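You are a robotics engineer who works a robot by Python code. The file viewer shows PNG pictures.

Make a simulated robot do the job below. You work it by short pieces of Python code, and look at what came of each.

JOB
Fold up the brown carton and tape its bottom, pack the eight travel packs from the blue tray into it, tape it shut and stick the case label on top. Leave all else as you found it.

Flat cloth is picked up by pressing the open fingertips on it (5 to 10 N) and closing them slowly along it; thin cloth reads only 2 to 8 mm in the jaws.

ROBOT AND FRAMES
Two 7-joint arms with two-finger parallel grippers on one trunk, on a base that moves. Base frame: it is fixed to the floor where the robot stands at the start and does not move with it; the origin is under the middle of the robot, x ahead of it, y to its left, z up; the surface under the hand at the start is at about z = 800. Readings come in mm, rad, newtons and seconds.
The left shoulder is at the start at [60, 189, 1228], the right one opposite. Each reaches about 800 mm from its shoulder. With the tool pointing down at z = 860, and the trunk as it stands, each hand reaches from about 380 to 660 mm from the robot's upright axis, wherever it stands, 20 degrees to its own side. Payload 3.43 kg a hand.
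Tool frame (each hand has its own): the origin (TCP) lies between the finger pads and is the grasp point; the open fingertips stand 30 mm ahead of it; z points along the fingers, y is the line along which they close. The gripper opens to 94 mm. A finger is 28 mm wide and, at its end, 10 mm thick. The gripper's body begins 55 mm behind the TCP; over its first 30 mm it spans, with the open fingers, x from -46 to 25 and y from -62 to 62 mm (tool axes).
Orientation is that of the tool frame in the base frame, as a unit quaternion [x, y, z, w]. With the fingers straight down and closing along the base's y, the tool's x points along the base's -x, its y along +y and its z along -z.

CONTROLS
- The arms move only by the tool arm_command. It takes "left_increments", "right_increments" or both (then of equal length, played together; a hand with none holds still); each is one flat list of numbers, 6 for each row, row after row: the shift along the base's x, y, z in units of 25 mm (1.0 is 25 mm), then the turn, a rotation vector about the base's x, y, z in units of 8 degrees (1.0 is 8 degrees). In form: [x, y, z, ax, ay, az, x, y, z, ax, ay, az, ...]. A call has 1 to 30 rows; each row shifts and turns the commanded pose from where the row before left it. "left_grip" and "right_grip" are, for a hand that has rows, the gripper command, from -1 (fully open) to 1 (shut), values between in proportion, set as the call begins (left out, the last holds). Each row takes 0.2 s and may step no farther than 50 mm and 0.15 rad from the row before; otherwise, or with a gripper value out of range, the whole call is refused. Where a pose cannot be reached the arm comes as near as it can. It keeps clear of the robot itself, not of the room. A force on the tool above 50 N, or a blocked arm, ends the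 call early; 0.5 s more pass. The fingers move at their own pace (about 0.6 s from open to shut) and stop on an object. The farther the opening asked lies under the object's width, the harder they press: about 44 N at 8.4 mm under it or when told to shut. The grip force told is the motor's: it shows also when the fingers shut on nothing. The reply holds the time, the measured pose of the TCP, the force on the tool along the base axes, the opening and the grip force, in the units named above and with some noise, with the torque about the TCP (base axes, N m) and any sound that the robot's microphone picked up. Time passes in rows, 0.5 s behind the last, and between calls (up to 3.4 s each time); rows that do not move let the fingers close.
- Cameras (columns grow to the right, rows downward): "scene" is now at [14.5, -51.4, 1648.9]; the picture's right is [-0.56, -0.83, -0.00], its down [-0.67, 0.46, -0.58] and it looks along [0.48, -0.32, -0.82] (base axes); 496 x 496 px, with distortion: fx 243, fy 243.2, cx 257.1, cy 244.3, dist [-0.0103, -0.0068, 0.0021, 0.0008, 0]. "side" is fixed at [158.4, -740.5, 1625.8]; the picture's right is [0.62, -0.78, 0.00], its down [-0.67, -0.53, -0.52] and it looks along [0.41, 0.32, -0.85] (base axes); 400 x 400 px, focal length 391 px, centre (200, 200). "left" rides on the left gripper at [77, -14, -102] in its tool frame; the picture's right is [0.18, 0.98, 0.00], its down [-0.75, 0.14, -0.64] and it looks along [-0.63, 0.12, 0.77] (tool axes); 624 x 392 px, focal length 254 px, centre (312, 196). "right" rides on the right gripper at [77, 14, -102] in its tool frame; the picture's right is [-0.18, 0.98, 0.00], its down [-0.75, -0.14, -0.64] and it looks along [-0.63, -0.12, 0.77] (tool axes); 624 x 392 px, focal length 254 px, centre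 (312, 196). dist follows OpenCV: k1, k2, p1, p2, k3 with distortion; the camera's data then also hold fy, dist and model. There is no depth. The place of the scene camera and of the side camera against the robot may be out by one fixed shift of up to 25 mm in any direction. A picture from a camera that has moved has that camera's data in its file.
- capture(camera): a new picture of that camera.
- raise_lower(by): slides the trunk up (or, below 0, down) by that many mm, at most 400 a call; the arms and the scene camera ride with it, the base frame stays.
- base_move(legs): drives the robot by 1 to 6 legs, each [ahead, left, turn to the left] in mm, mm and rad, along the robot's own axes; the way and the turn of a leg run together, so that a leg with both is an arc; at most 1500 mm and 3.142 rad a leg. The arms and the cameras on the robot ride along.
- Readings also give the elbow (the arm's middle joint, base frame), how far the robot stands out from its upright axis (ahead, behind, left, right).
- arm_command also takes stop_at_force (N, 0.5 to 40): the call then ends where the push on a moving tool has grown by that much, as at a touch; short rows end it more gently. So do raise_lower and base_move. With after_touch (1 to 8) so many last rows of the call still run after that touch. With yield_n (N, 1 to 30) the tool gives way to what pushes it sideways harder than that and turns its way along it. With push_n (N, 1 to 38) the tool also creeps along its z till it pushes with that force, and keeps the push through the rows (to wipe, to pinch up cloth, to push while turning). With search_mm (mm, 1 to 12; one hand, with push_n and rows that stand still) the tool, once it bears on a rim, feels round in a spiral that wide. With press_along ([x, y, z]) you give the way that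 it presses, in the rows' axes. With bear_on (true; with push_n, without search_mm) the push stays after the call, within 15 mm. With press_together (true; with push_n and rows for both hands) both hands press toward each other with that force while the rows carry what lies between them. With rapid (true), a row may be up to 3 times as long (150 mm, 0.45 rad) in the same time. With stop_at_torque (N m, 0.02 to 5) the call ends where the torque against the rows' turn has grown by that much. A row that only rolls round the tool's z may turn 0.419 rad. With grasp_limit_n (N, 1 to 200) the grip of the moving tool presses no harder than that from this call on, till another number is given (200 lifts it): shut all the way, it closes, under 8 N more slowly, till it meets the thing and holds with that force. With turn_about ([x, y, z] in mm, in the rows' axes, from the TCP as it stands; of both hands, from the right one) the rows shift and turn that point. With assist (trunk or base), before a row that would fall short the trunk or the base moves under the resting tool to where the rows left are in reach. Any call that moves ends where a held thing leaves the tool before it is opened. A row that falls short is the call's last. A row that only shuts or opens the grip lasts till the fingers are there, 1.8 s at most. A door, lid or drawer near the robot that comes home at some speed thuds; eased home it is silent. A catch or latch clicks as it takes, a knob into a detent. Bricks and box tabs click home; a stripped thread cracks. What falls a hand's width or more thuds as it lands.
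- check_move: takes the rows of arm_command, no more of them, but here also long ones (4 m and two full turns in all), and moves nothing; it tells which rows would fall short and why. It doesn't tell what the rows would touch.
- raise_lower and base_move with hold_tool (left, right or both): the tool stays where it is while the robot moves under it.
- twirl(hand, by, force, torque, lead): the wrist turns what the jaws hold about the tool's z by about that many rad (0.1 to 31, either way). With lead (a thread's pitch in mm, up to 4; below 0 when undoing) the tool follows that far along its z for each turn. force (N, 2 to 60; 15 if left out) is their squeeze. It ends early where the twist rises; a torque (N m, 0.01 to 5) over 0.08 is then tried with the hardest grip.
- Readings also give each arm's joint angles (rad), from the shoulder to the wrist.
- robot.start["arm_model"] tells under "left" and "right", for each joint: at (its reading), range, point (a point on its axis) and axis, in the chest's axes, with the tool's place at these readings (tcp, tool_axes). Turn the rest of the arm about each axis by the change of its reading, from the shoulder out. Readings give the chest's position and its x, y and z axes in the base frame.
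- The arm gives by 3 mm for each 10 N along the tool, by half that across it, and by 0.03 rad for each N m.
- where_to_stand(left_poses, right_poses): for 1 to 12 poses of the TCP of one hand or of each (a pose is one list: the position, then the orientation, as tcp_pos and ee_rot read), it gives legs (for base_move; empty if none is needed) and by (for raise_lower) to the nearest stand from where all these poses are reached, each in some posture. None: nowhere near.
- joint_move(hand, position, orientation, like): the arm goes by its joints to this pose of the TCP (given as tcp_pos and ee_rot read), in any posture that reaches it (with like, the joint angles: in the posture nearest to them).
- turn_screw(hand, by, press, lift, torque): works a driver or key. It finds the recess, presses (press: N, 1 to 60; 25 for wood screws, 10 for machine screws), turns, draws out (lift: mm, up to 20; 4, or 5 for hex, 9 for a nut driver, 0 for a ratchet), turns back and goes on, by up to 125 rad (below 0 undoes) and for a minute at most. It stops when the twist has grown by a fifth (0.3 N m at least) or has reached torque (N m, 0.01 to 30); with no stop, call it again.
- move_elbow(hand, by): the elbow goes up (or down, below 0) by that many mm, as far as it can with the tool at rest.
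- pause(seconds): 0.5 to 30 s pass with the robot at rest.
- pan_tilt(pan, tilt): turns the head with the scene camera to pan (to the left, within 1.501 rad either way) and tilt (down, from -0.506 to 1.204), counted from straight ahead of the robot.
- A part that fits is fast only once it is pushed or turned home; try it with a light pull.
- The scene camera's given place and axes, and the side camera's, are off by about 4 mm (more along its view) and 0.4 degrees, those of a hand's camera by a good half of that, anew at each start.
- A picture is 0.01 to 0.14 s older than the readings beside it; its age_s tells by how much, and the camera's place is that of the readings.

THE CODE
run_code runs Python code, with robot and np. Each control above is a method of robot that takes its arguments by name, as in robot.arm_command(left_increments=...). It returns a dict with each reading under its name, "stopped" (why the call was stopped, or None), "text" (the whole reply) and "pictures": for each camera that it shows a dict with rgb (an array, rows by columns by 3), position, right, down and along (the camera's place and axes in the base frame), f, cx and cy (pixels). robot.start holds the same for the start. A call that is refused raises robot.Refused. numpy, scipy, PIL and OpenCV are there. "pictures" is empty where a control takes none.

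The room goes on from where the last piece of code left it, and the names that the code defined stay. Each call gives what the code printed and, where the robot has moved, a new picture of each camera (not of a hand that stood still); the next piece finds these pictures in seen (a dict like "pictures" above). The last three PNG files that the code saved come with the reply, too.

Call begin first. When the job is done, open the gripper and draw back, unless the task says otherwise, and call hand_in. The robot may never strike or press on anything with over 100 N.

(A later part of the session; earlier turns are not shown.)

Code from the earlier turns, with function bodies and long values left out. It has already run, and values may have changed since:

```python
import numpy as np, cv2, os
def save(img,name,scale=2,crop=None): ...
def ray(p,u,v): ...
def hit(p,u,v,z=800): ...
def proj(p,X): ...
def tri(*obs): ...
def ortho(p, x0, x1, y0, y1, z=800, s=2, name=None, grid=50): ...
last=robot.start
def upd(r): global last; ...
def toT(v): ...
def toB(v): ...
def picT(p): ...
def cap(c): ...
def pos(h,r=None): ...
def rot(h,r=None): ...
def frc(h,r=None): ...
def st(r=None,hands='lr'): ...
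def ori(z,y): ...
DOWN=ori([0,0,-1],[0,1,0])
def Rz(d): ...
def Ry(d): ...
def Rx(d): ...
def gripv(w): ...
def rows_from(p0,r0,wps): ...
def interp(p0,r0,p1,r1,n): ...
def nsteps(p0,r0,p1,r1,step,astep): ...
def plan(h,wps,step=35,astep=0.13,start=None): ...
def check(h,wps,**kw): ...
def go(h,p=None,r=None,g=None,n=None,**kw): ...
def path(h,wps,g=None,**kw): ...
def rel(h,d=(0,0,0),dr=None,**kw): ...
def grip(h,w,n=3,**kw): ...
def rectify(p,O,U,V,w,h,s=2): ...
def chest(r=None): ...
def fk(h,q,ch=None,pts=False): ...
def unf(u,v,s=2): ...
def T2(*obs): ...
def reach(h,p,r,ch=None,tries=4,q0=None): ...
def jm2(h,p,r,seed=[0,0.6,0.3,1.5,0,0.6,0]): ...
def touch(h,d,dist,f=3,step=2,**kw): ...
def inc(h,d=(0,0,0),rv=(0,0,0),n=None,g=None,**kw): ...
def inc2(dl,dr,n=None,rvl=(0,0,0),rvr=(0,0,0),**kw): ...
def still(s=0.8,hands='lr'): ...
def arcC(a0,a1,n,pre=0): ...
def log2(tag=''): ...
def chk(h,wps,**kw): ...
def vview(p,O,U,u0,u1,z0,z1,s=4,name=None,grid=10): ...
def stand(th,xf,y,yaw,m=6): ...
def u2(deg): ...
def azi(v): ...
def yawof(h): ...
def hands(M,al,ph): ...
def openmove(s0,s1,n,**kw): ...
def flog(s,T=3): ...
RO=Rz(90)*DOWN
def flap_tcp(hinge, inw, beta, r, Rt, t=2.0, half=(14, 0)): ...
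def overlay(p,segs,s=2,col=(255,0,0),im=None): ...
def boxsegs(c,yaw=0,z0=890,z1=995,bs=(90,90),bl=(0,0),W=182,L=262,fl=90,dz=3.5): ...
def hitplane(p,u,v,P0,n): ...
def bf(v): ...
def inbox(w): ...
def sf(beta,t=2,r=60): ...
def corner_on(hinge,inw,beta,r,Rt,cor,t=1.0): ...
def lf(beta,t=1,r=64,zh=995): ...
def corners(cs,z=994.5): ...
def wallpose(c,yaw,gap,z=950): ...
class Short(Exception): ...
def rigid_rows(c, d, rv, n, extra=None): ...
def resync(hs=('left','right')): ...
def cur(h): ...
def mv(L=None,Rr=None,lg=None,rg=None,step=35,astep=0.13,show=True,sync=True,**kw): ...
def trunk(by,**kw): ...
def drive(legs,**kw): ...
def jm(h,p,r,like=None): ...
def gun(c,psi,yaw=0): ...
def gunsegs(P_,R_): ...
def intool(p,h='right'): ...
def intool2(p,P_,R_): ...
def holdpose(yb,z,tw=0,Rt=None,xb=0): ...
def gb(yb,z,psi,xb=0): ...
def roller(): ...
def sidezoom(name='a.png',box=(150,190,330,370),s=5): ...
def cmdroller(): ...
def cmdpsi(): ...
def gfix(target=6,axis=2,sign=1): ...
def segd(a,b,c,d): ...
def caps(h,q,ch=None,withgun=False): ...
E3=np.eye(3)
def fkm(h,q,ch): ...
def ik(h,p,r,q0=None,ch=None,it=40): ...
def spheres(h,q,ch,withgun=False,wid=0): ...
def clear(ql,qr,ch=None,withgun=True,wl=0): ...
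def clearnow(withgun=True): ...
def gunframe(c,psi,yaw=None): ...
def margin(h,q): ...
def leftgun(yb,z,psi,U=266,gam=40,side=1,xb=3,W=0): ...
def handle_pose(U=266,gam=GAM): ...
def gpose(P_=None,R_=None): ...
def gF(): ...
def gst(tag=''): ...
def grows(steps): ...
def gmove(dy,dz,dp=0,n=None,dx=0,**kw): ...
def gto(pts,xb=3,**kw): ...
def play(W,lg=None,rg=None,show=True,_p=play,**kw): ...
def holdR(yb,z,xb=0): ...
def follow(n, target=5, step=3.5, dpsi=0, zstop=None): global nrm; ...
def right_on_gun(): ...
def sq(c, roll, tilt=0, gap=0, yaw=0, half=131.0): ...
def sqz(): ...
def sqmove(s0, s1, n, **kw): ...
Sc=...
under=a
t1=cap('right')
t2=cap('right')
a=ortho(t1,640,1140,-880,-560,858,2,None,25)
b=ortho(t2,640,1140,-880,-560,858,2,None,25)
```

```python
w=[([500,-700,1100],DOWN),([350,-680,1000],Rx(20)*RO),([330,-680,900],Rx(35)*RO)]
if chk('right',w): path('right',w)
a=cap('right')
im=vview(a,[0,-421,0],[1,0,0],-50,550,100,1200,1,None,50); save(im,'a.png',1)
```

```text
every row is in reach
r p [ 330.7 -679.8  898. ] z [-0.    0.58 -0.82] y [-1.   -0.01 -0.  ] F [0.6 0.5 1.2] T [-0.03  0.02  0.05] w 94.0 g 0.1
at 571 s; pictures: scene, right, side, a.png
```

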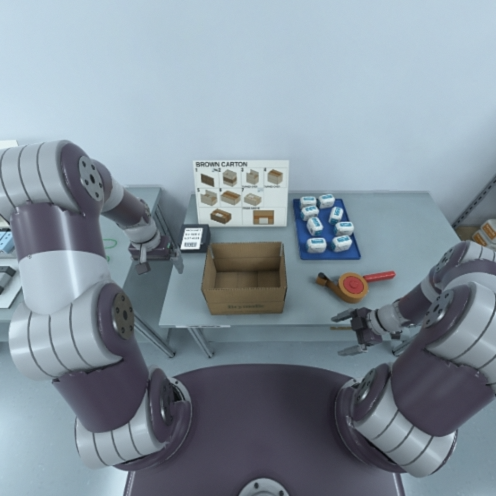

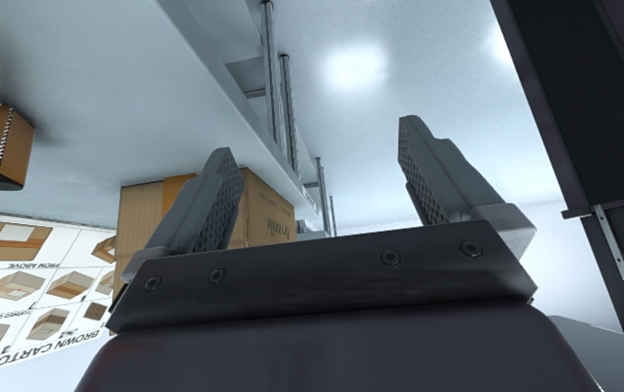

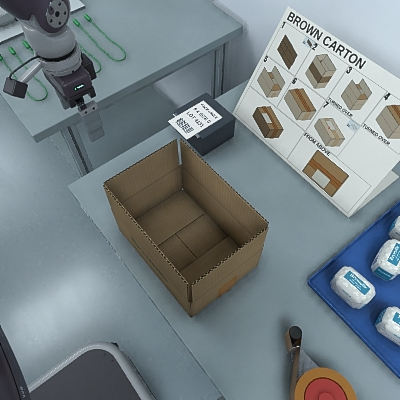

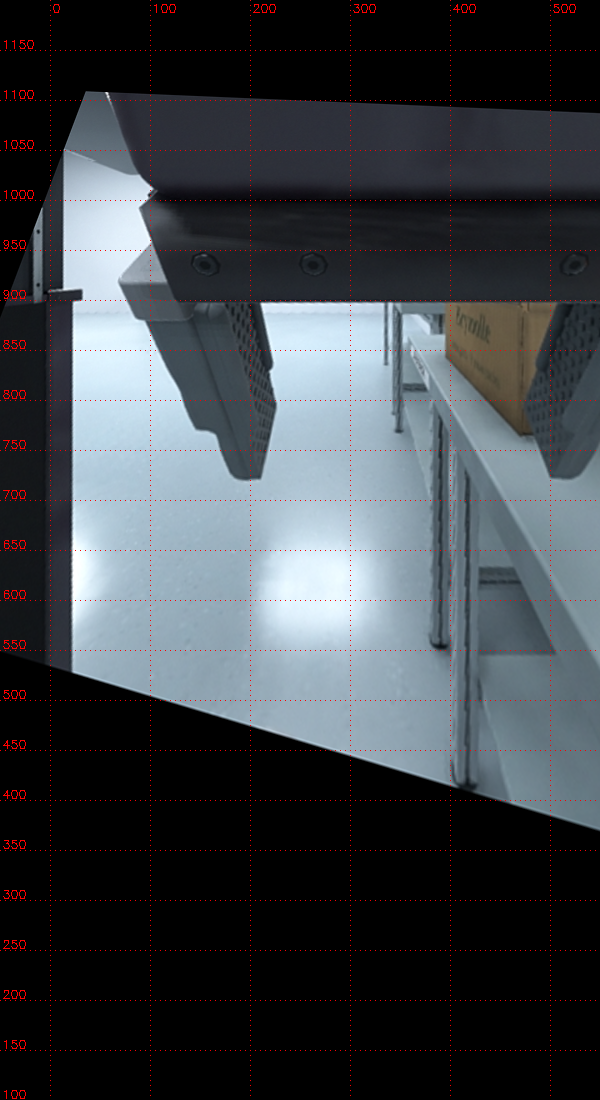

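```python
path('right',[([350,-680,1000],Rx(20)*RO),([450,-700,1110],DOWN)],show=False)
go('left',[400,-100,1110],DOWN,show=False)
drive([[188,-60,0]]); trunk(-30)
go('right',[790,-715,1020],DOWN); t3=cap('right')
go('right',[540,-370,1130],DOWN); t4=cap('right')
a=ortho(t3,660,960,-860,-580,859,2.5,None,25); b=ortho(t4,420,660,-530,-210,992,2.5,None,20)
save(a,'a.png',1);save(b,'b.png',1)
```

```text
l p [ 593.9 -159.4 1110.3] z [-0. -0. -1.] y [ 0.  1. -0.] F [-0.4 -0.7  0. ] T [ 0.01 -0.03  0.01] w 94.0 g 0.1
r p [ 644.9 -760.1 1110.9] z [-0.01  0.   -1.  ] y [-0.  1.  0.] F [1.  1.  0.1] T [0.01 0.02 0.02] w 94.0 g 0.0
chest [ 239. -479. 1266.] heading 0.0
l p [ 591.7 -158.7 1080.4] z [ 0.  0. -1.] y [-0.  1.  0.] F [-0.7 -0.7 -0.2] T [ 0.    0.   -0.02] w 94.0 g 0.0
r p [ 643.4 -760.2 1082.1] z [-0.  0. -1.] y [-0.  1.  0.] F [-0.3  0.1  0.2] T [-0.04  0.02  0.  ] w 94.0 g 0.0
chest [ 235. -480. 1236.]
r p [ 789.  -714.4 1019. ] z [-0.01 -0.   -1.  ] y [-0.  1. -0.] F [ 0.4  0.8 -0.5] T [ 0.01  0.01 -0.01] w 94.0 g 0.1
r p [ 540.2 -370.  1129.7] z [ 0.01  0.   -1.  ] y [-0.  1.  0.] F [0.4 0.7 0.1] T [0.03 0.02 0.  ] w 94.0 g 0.1
at 583 s; pictures: scene, right, left, side, a.png, b.png
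```

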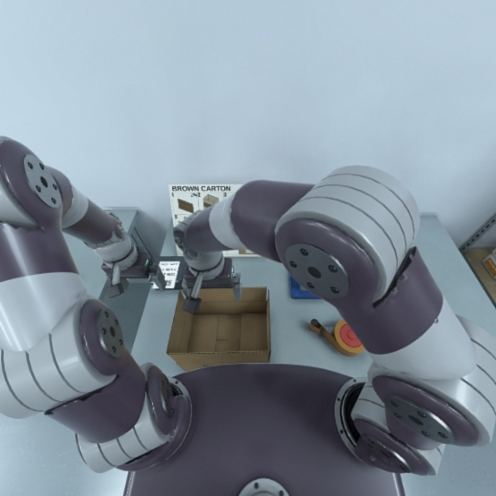

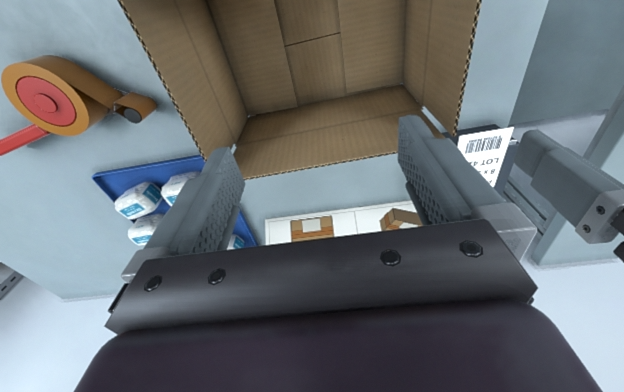

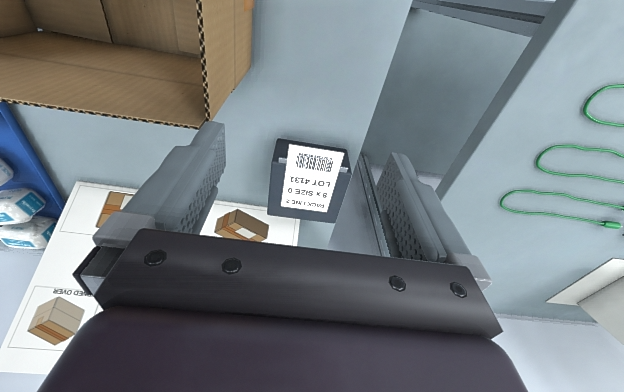

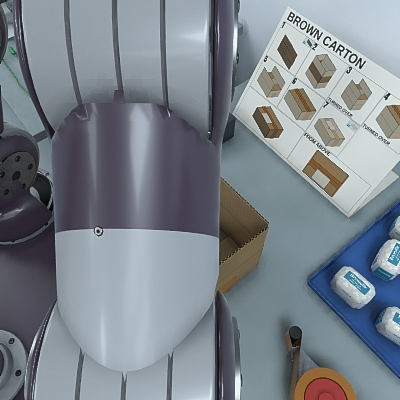

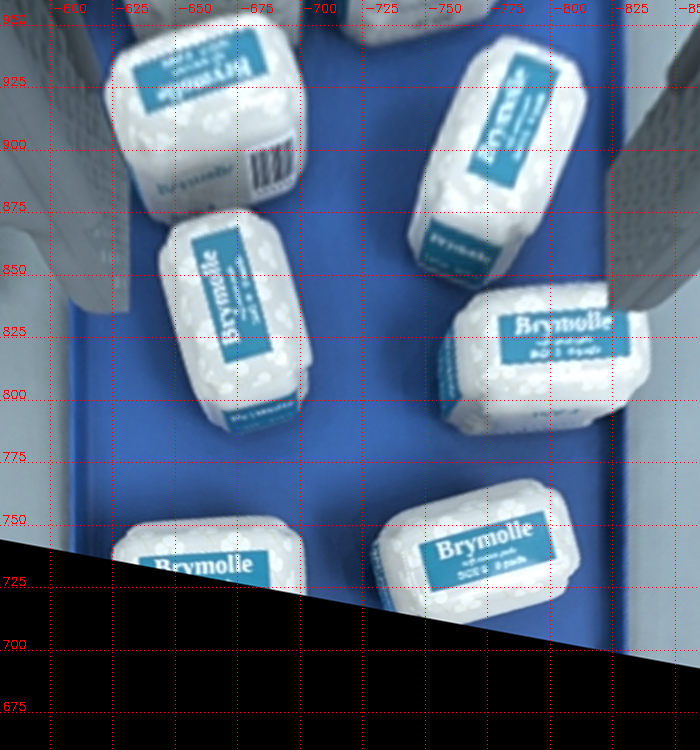

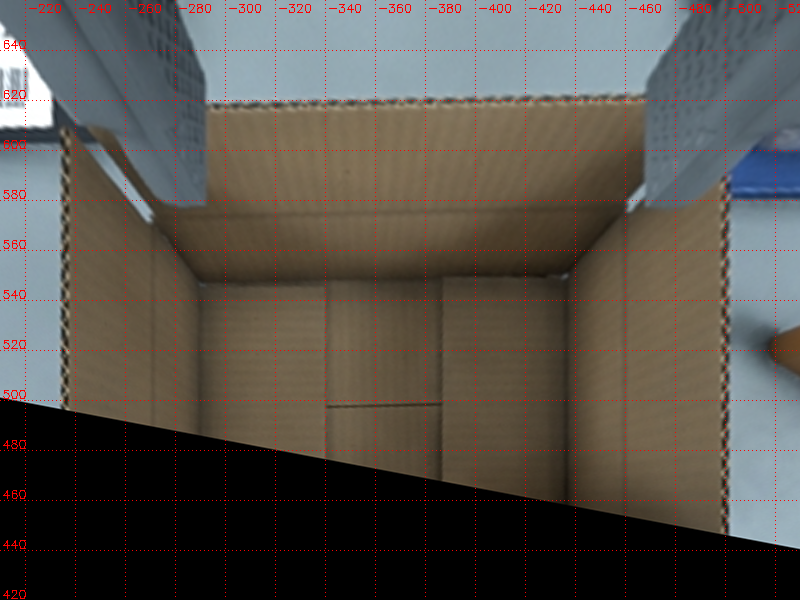

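```python
go('left',[520,0,1100],DOWN,show=False)
BC=np.array([529,-368.5,0]); BY=1.0
def yawR(d): return Rz(d)*DOWN          # tool x points along azimuth d+180
def label_find(p,c,z=859,rad=45):
    s=3; im=ortho(p,c[0]-rad,c[0]+rad,c[1]-rad,c[1]+rad,z,s,None,0).astype(float)
    Rr_,G,B=im[...,0],im[...,1],im[...,2]
    m=((G-Rr_>35)&(B-G<55)&(B>110)&(G>0.68*B)).astype(np.uint8)
    m=cv2.morphologyEx(m,cv2.MORPH_OPEN,np.ones((2,2))); m=cv2.morphologyEx(m,cv2.MORPH_CLOSE,np.ones((13,13)))
    cs,_=cv2.findContours(m,cv2.RETR_EXTERNAL,cv2.CHAIN_APPROX_SIMPLE); out=[]
    for k in cs:
        (u,v),(w,h),an=cv2.minAreaRect(k)
        if w<h: w,h,an=h,w,an+90
        if w/s>35 and h/s>12:
            d=np.array([-np.sin(np.radians(an)),-np.cos(np.radians(an))])
            out.append((np.array([c[0]+rad-v/s,c[1]+rad-u/s]),np.degrees(np.arctan2(d[1],d[0])),w/s,h/s))
    out.sort(key=lambda o:np.linalg.norm(o[0]-np.array(c[:2])))
    return out[0] if out else None
def wrap(a,c=0,per=360): return (a-c+per/2)%per-per/2+c
def hover(c,yaw,z=935,g=74):
    Rt=yawR(yaw); p=np.array([c[0],c[1],z])+12*Rt.as_matrix()[:,0]
    return p,Rt
def yawpath(p1,yaw1,zs=None):
    # waypoints that turn the tool the intended way round
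    y0=YAW[0]; p0=cur('right')[0]; n=max(1,int(np.ceil(abs(yaw1-y0)/60))); YAW[0]=yaw1
    return [(p0+(np.array(p1)-p0)*k/n,yawR(y0+(yaw1-y0)*k/n)) for k in range(1,n+1)]
YAW=[0]
p,Rt=hover((726,-663),90)
path('right',yawpath([p[0],p[1]+40,1080],90)+[(p,Rt)],g=74); upd(robot.pause(seconds=0.5))
h1=cap('right'); o=label_find(h1,(726,-663)); print(o)
ortho(h1,676,776,-713,-613,859,5,'a.png',10);
```

```text
r p [ 727.4 -675.3  937.3] z [-0. -0. -1.] y [-1.  0.  0.] F [-0.4  0.6  0.1] T [ 0.03 -0.    0.  ] w 74.1 g 0.0
(array([ 727.7 , -663.51]), np.float64(92.8624038696289), 53.21685282389323, 20.89056905110677)
at 590 s; pictures: scene, right, left, side, a.png
```

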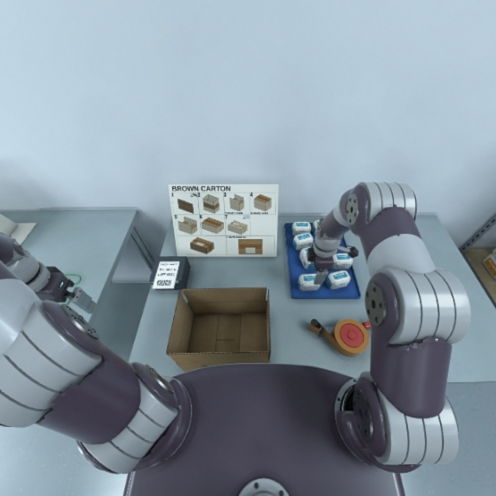

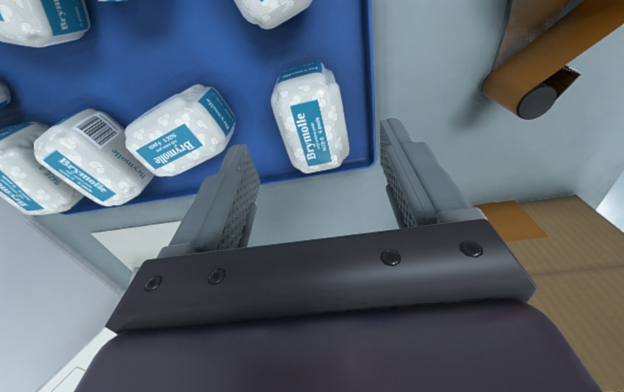

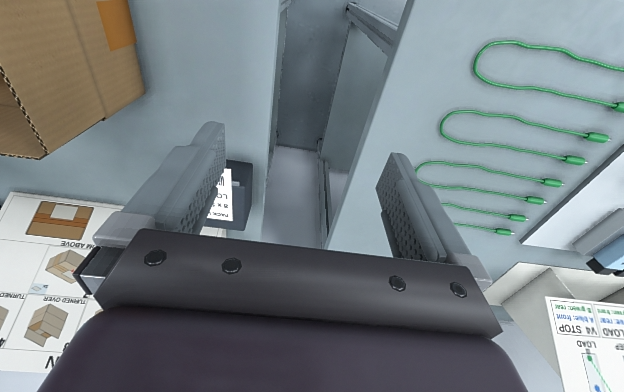

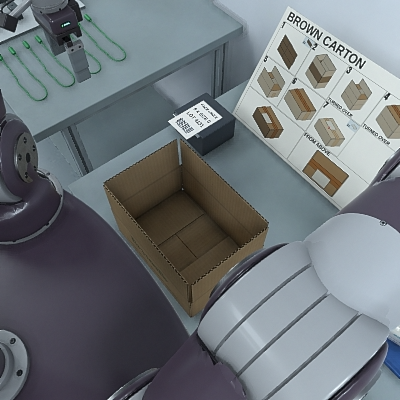

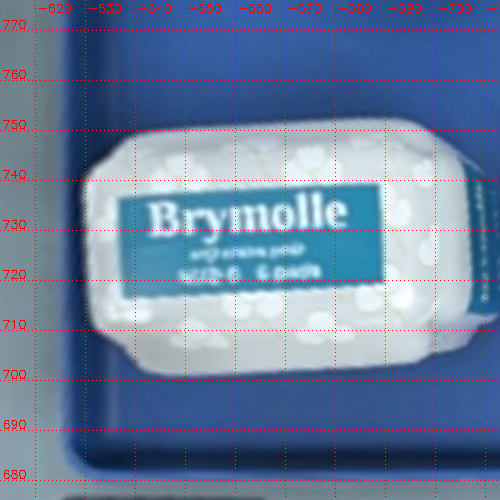

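```python
def grab(c,yaw,depth=26,top=859):
    p,Rt=hover(c,yaw,top+30-depth); YAW[0]=yaw
    path('right',[(p+[0,0,depth+12],Rt)],step=20,show=False)
    r=path('right',[(p,Rt)],step=7,stop_at_force=4,show=False)
    if r['stopped']: st(); raise Short('touched on the way down')
    grip('right',0,7,grasp_limit_n=12); z=pos('right')[2]
    go('right',p+[0,0,45],Rt,step=12)
    return z
zg=grab(o[0],o[1]); still(1,'r')
def over(xb,yb,yaw,z):
    Rt=yawR(yaw+BY); return bf([xb,yb,z])+12*Rt.as_matrix()[:,0],Rt
p,Rt=over(-40,52,180,1055)
w=[(cur('right')[0]*[1,1,0]+[-20,0,1055],cur('right')[1])]; path('right',w,show=False)
w=yawpath(p,180+BY)
if chk('right',w): path('right',w)
upd(robot.pause(seconds=0.5)); print(last['right_joint angles'])
```

```text
r p [ 729.  -676.2  862.3] z [-0.    0.01 -1.  ] y [-1.   -0.05  0.  ] F [-0.6 -0.   2.4] T [0.09 0.02 0.02] w 50.2 g 11.5
r p [ 729.4 -674.8  906.4] z [-0.    0.01 -1.  ] y [-1.   -0.05  0.  ] F [-0.7 -0.2 -0.3] T [-0.02 -0.    0.03] w 50.2 g 11.3
r p [ 730.5 -675.1  905.5] z [-0.    0.01 -1.  ] y [-1.   -0.05  0.  ] F [-0.6 -0.1 -1.5] T [ 0.03 -0.01 -0.01] w 50.2 g 11.6
every row is in reach
r p [ 503.  -315.9 1056.3] z [ 0.  0. -1.] y [ 0.01 -1.   -0.  ] F [ 0.8 -0.7 -0.9] T [ 0.01 -0.02  0.  ] w 50.2 g 11.5
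[-1.04, 0.424, 0.48, 1.567, -0.002, 0.665, -2.114]
at 604 s; pictures: scene, right, side
```

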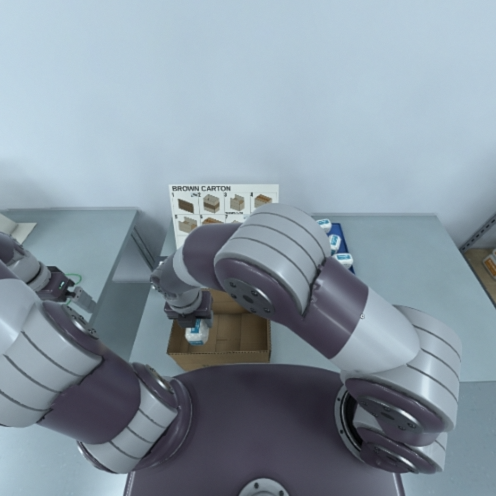

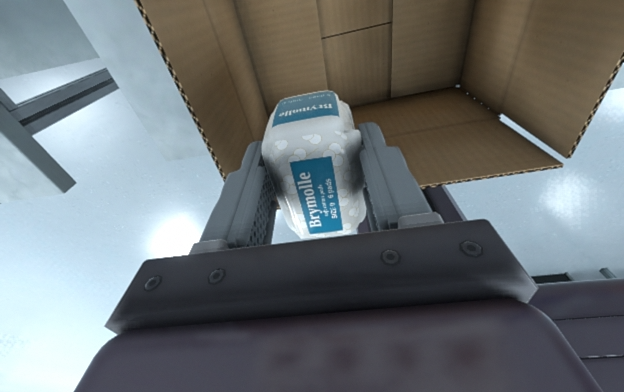

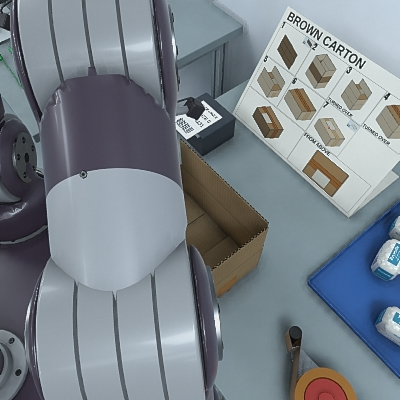

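```python
def put(xb,yb,yaw,zlow,op=62,feel=True):
    p,Rt=over(xb,yb,yaw,zlow)
    path('right',[(p*[1,1,0]+[0,0,1000],Rt)],step=20,show=False)
    r=path('right',[(p+[0,0,14],Rt)],step=12,stop_at_force=4,show=False)
    if r['stopped']: st(); raise Short('touched on the way down')
    r=path('right',[(p,Rt)],step=2,stop_at_force=2.5)
    grip('right',op,4,show=False)
    path('right',[(cur('right')[0]+[0,0,40],Rt)],step=12,show=False)
    path('right',[(p*[1,1,0]+[0,0,1060],Rt)],step=30,show=False)
put(-40,52,180,863)
def boxview(name='a.png',z=863):
    upd(robot.pause(seconds=0.5)); p=cap('right'); ortho(p,420,640,-520,-220,z,2.5,name,20); return p
go('right',[470,-370,1060],yawR(180+BY),g=74,show=False); boxview();
```

```text
r p [ 499.5 -316.   866.4] z [ 0.  0. -1.] y [ 0.02 -1.   -0.  ] F [0.2 0.1 0.1] T [-0.01 -0.01  0.02] w 50.2 g 10.8
STOPPED stopped in row 8 (right hand): the force on the tool changed by as much as was asked; the commanded pose now lies on the row's line, as far along as the tool got
at 618 s; pictures: scene, right, side, a.png
```

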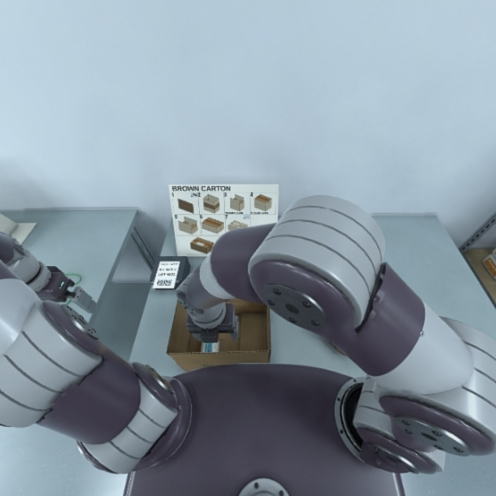

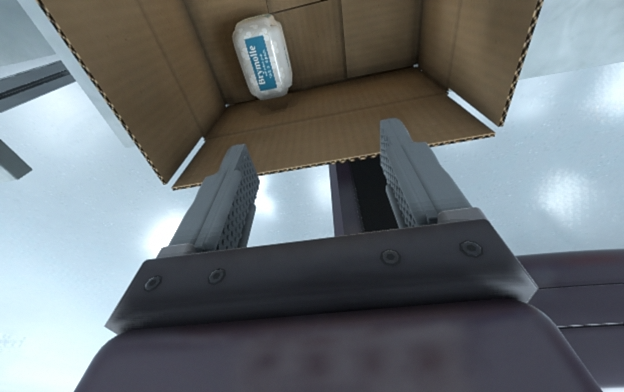

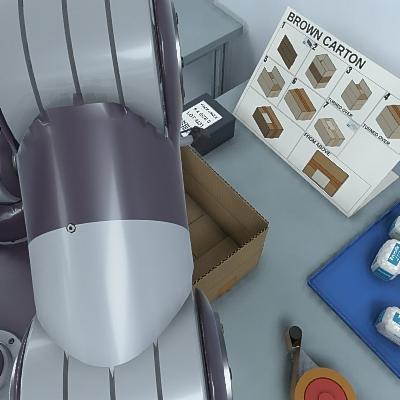

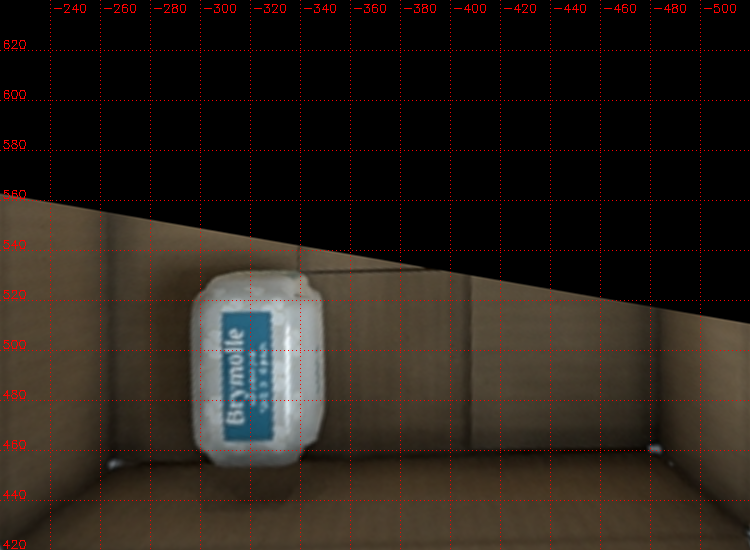

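```python
def fetch(c,yaw,depth=26,g=72,via=None):
    p,Rt=hover(c,yaw)
    w=yawpath([p[0]-30,p[1],1055],yaw)+[(p,Rt)]
    t=check('right',w)
    if not t.startswith('every'): print(t); raise Short('check')
    path('right',w,g=g,show=False); upd(robot.pause(seconds=0.5))
    h=cap('right'); o=label_find(h,c); print('found',o)
    if o is None or np.linalg.norm(o[0]-np.array(c))>12 or abs(wrap(o[1]-yaw,0,180))>12: save(h,'a.png',2); raise Short('pack not as expected')
    grab(o[0],wrap(o[1],yaw,180),depth)
    if not 44<last['right_width']<56: raise Short('bad grip')
def carry(xb,yb,yaw):
    p,Rt=over(xb,yb,yaw,1058)
    path('right',[(cur('right')[0]*[1,1,0]+[-40,0,1058],cur('right')[1])],show=False)
    path('right',yawpath(p,yaw+BY),show=False)
fetch((734,-775),105); carry(-42.5,-50,180); put(-42.5,-50,180,863)
```

```text
found (array([ 739.24, -775.79]), np.float64(104.42076873779298), 52.686014811197914, 21.205382029215496)
r p [ 742.2 -788.3  862.9] z [-0. -0. -1.] y [-0.97 -0.25  0.  ] F [-0.2  0.1  0.4] T [ 0.03  0.04 -0.06] w 50.3 g 10.1
r p [ 744.  -788.1  909.8] z [-0. -0. -1.] y [-0.97 -0.25  0.  ] F [0.3 0.4 0.7] T [ 0.02  0.01 -0.02] w 50.3 g 10.5
r p [ 499.3 -418.4  865.4] z [-0. -0. -1.] y [ 0.02 -1.    0.  ] F [ 0.  -0.2 -0.7] T [ 0.01  0.01 -0.01] w 50.3 g 10.6
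STOPPED stopped in row 8 (right hand): the force on the tool changed by as much as was asked; the commanded pose now lies on the row's line, as far along as the tool got
at 647 s; pictures: scene, right, side
```

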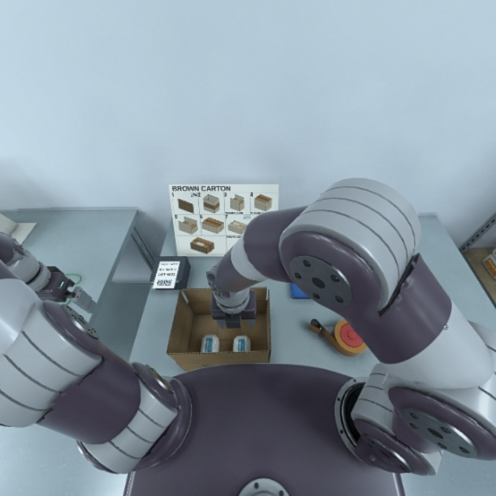

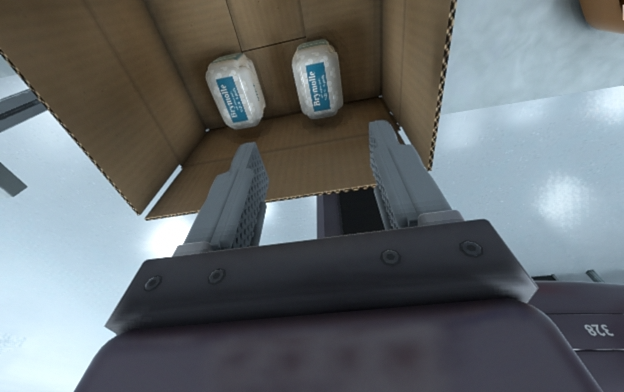

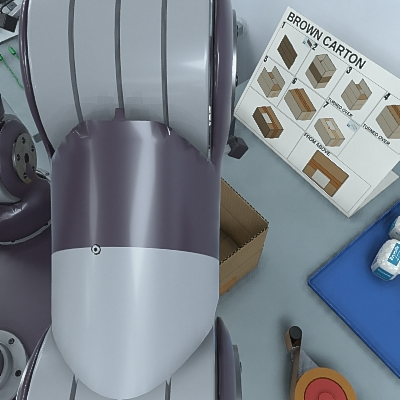

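```python
def spread(xb,yaw,y0=0):
    Rt=yawR(yaw+BY)
    path('right',yawpath(bf([xb,y0,1020]),yaw+BY),g=0,show=False)
    path('right',[(bf([xb,y0,905]),Rt)],step=20,show=False)
    r=path('right',[(bf([xb,y0,848]),Rt)],step=8,stop_at_force=4,show=False)
    if r['stopped']: st(); raise Short('touched')
    for w in (15,30,45,60,72,84,94): grip('right',w,1,show=False)
    st(None,'r')
    path('right',[(bf([xb,9,848]),Rt)],step=3); path('right',[(bf([xb,-9,848]),Rt)],step=3); path('right',[(bf([xb,0,848]),Rt)],step=5,show=False)
    grip('right',60,2,show=False)
    path('right',[(bf([xb,0,1060]),Rt)],show=False)
spread(-34,180)
go('right',[480,-370,1060],yawR(180+BY),g=74,show=False); boxview();
```

```text
r p [ 494.4 -369.1  847.4] z [ 0.    0.01 -1.  ] y [ 0.02 -1.   -0.01] F [ 1.2 -0.1 -0.2] T [-0.01  0.04  0.  ] w 94.5 g 0.1
r p [ 496.2 -360.   847.5] z [ 0.    0.01 -1.  ] y [ 0.02 -1.   -0.01] F [-0.7 -0.8  0.6] T [ 0.   -0.01  0.01] w 94.5 g 0.1
r p [ 496.1 -377.3  848.6] z [ 0. -0. -1.] y [ 0.02 -1.    0.  ] F [ 0.  -0.5 -0.1] T [0.03 0.01 0.01] w 94.5 g 0.1
at 668 s; pictures: scene, right, side, a.png
```

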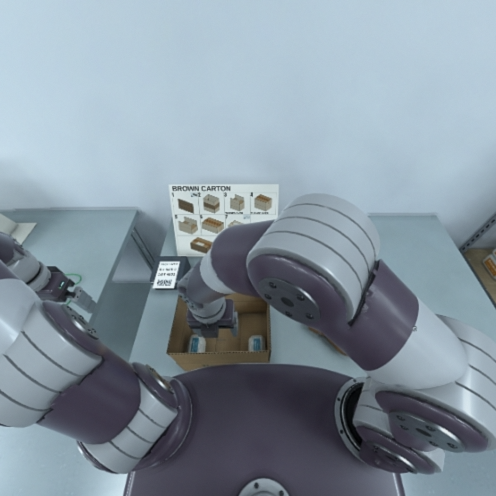

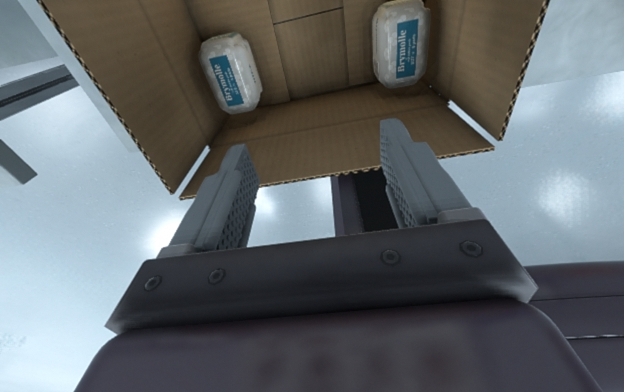

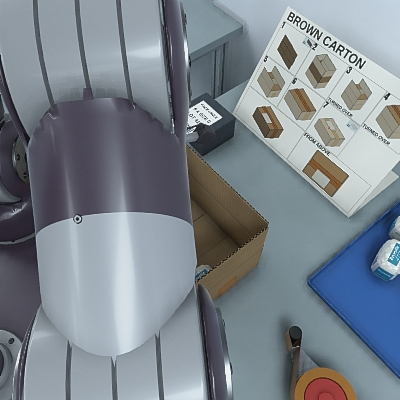

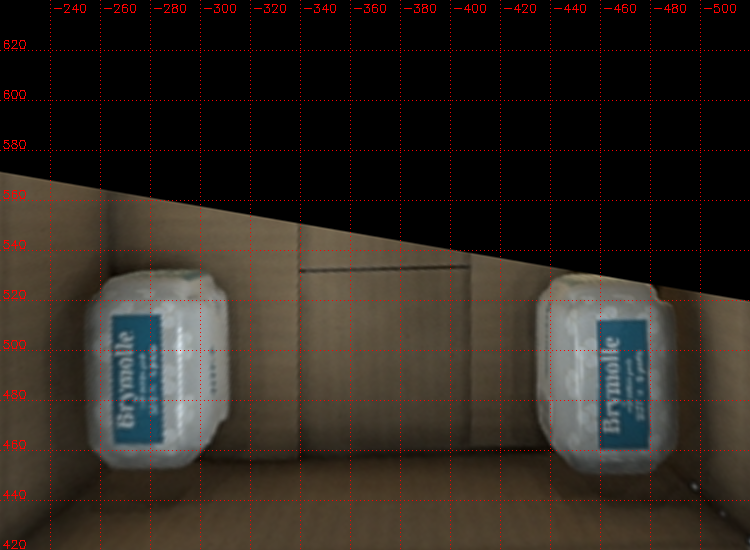

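```python
fetch((842,-674),11,depth=21); carry(-42.5,26,180); put(-42.5,26,180,868,op=57)
fetch((824,-803),92,depth=21,g=68); carry(-42.5,-36,180); put(-42.5,-36,180,868,op=56)
go('right',[480,-370,1060],yawR(180+BY),g=74,show=False); boxview();
```

```text
found (array([ 842.46, -673.57]), np.float64(-164.3890075683594), 53.36767578125, 21.183717091878254)
r p [ 831.2 -677.9  868.4] z [ 0. -0. -1.] y [-0.27  0.96 -0.  ] F [ 0.6 -0.4 -0.5] T [-0.    0.02 -0.02] w 50.5 g 7.6
r p [ 828.8 -676.1  912.2] z [ 0. -0. -1.] y [-0.27  0.96 -0.  ] F [-0.4  0.8 -1.1] T [-0.    0.01 -0.03] w 50.5 g 7.6
r p [ 498.  -341.6  871.8] z [ 0.01 -0.   -1.  ] y [ 0.01 -1.    0.  ] F [ 0.3  0.7 -0.3] T [ 0.03 -0.   -0.01] w 50.5 g 6.9
STOPPED stopped in row 8 (right hand): the force on the tool changed by as much as was asked; the commanded pose now lies on the row's line, as far along as the tool got
found (array([ 824.1 , -804.74]), np.float64(93.71528625488283), 53.06572977701823, 20.947224934895832)
r p [ 825.  -817.1  867.4] z [-0.  0. -1.] y [-1.   -0.06  0.  ] F [0.1 0.6 0.3] T [-0.02  0.01  0.02] w 49.8 g 11.2
r p [ 825.2 -815.2  913.7] z [-0.  0. -1.] y [-1.   -0.06  0.  ] F [ 0.2 -0.1 -0.5] T [ 0.04 -0.    0.01] w 49.8 g 11.3
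l p [ 522.1    1.2 1098. ] z [-0. -0. -1.] y [-0.  1. -0.] F [-0.2 -0.6 -0.3] T [0.01 0.04 0.  ] w 94.0 g 0.0
r p [ 497.2 -403.1  889.1] z [ 0.  0. -1.] y [ 0.02 -1.   -0.  ] F [ 0.3 -0.1 -0.7] T [0.02 0.   0.01] w 49.8 g 11.1
STOPPED stopped in row 10 (right hand): the force on the tool changed by as much as was asked; the commanded pose now lies on the row's line, as far along as the tool got
Traceback (most recent call last):
  File "code108", line 3, in <module>
    fetch((824,-803),92,depth=21,g=68); carry(-42.5,-36,180); put(-42.5,-36,180,868,op=56)
                                                              ~~~^^^^^^^^^^^^^^^^^^^^^^^^^
  File "code105", line 6, in put
    if r['stopped']: st(); raise Short('touched on the way down')
                           ^^^^^^^^^^^^^^^^^^^^^^^^^^^^^^^^^^^^^^
Short: touched on the way down
at 724 s; pictures: scene, right, side
```

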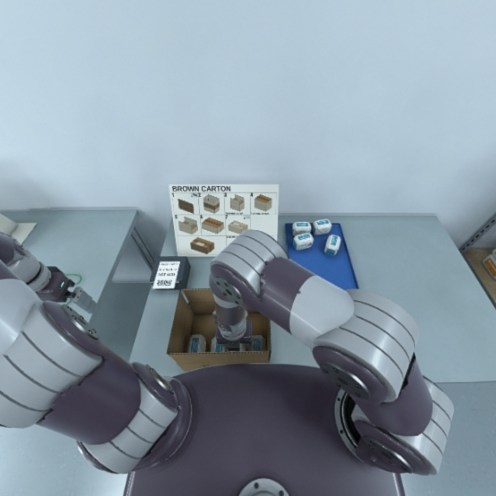

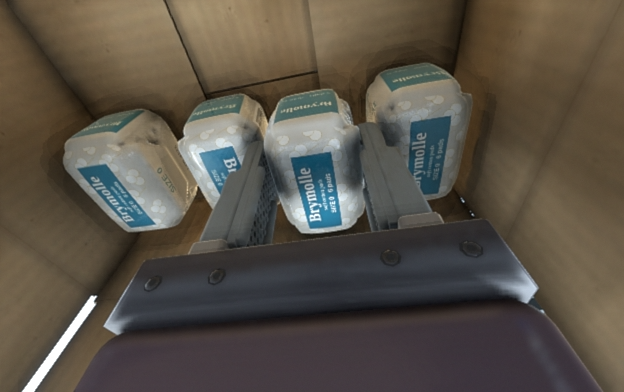

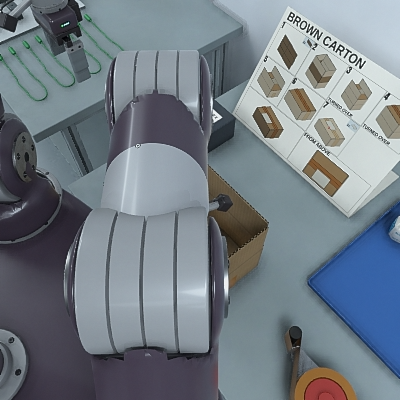

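```python
inc('right',[0,-2,0],n=1,show=False)
r=touch('right',[0,0,-1],18,3,2)
grip('right',57,4,show=False); inc('right',[0,0,50],n=5,show=False)
path('right',[([497,-403,1060],None),([480,-370,1060],yawR(180+BY))],show=False); grip('right',74,1,show=False); boxview();
```

```text
r p [ 499.2 -406.8  887.6] z [ 0.  0. -1.] y [ 0.02 -1.   -0.  ] F [ 0.  -0.2 -0.8] T [-0.    0.02 -0.01] w 49.8 g 11.4
STOPPED stopped in row 3 (right hand): the force on the tool changed by as much as was asked; the commanded pose now lies on the row's line, as far along as the tool got
at 731 s; pictures: scene, right, side, a.png
```

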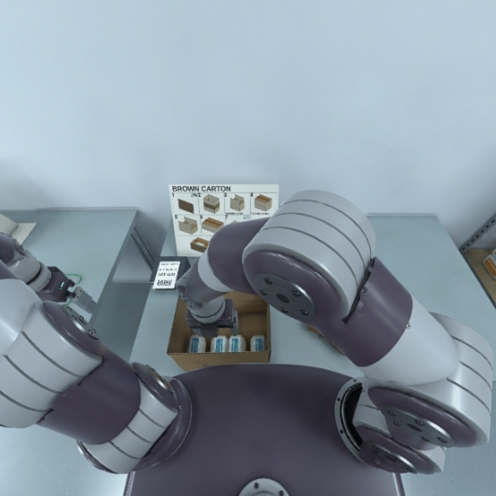

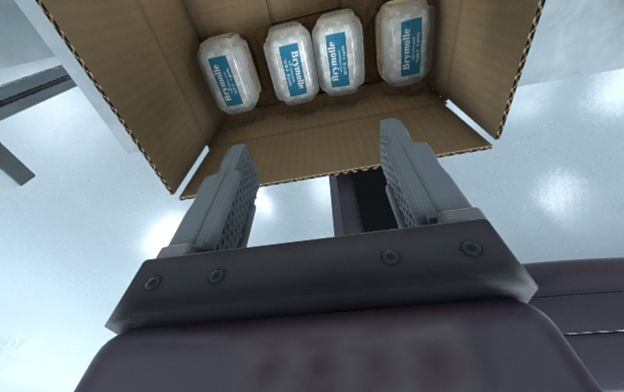

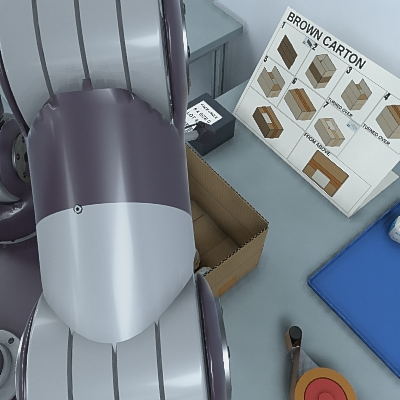

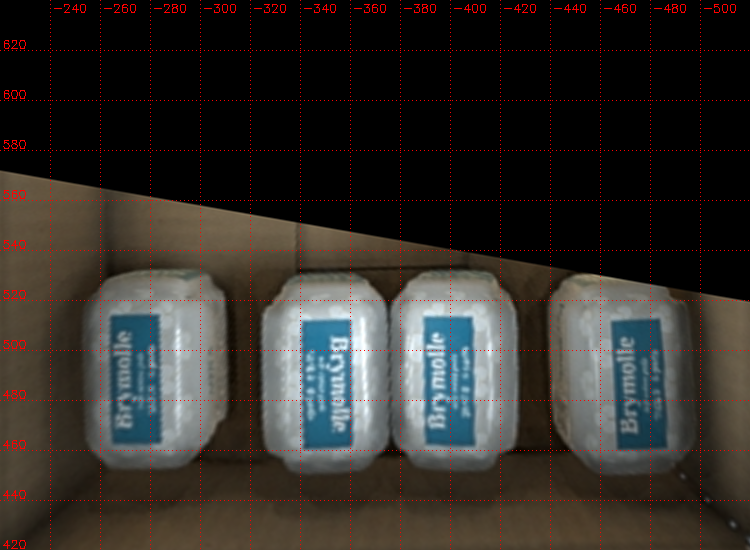

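```python
cs=cap('scene'); print('chest front',hit(cs,257,364,chest()[0][2]-100)-chest()[0],hit(cs,257,364,chest()[0][2]-200)-chest()[0])
for bz in (1236,1180,1130):
    ch=(np.array([235,-480,bz],float),E3); line=''
    for n,(x,y,az) in dict(P5=(905,-786,-20),P6=(928,-660,17),P7=(998,-661,0),P8=(1009,-753,15)).items():
        ok=[]
        for pit in range(0,70,5):
            e=max((lambda t:t[1]+300*t[2])(ik('right',[x+8,y,z],Rz(az)*Ry(-pit)*DOWN,[0,1.2,0.0,0.9,0,0.5,0],ch)) for z in (845,900))
            if e<1: ok.append(pit)
        line+=' %s %s'%(n,ok[:1]+ok[-1:])
    print(bz,line)
```

```text
chest front [ 144.71    0.37 -100.  ] [ 166.1     0.22 -200.  ]
1236  P5 [25, 65] P6 [30, 65] P7 [] P8 []
1180  P5 [15, 65] P6 [20, 65] P7 [50, 65] P8 []
1130  P5 [15, 65] P6 [20, 65] P7 [45, 65] P8 [65, 65]
at 731 s; pictures: none, as the robot has not moved
```

```python
import inspect
s=cap('scene'); sd=cap('side')
save(s,'a.png',2); save(sd,'b.png',2)
ortho(sd,640,1100,-880,-560,859,2.5,'c.png',20)
st(); print(chest(), last['right_joint angles'], last['left_joint angles'])
print(last['text'])
```

```text
l p [ 521.8    1.1 1098.1] z [ 0.  0. -1.] y [-0.  1.  0.] F [-0.5  0.3  0. ] T [ 0.04 -0.    0.01] w 94.0 g 0.0
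r p [ 479.3 -368.2 1060.9] z [-0.   -0.01 -1.  ] y [ 0.01 -1.    0.01] F [ 0.3 -0.8  0. ] T [0.01 0.   0.  ] w 74.7 g 0.1
(array([ 234.56, -478.28, 1238.4 ]), array([[ 1.,  0.,  0.],
       [-0.,  1.,  0.],
       [-0., -0.,  1.]])) [-1.018, 0.288, 0.494, 1.806, 0.0, 0.56, -2.14] [0.909, 0.361, 0.241, 1.88, 0.0, 0.661, -0.909]
time: 730.7
left_tcp_pos: [508.7, -116.4, 1098.1]
left_ee_rot: [0.113, 0.994, 0.0, 0.0]
left_contact_force: [-0.4, 0.4, 0.0]
left_mean force: [0.15, -0.09, -0.23]
left_torque: [0.04, -0.01, 0.01]
left_width: 94.0
left_grasp_force: 0.0
left_joint angles: [0.909, 0.361, 0.241, 1.88, 0.0, 0.661, -0.909]
left_elbow: [358.0, -240.7, 1495.6]
right_tcp_pos: [384.1, -466.6, 1060.9]
right_ee_rot: [0.994, -0.107, -0.002, 0.003]
right_contact_force: [0.1, -0.8, 0.0]
right_mean force: [0.1, 0.3, -0.12]
right_torque: [0.01, 0.0, 0.0]
right_width: 74.7
right_grasp_force: 0.1
right_joint angles: [-1.018, 0.288, 0.494, 1.806, 0.0, 0.56, -2.14]
right_elbow: [264.1, -589.2, 1482.5]
trunk travel left (down, up): [-810.0, 180.0]
robot x, y, heading: [116.0, -521.2, -0.227]
stands out: [350.0, 255.0, 543.0, 277.0]
chest position: [120.9, -518.8, 1238.4]
chest axes: [[0.9739, -0.227, -0.0007], [0.227, 0.9739, -0.0017], [0.0011, 0.0015, 1.0]]
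head pan, tilt: [0.0, 0.902]
at 731 s; pictures: a.png, b.png, c.png
```

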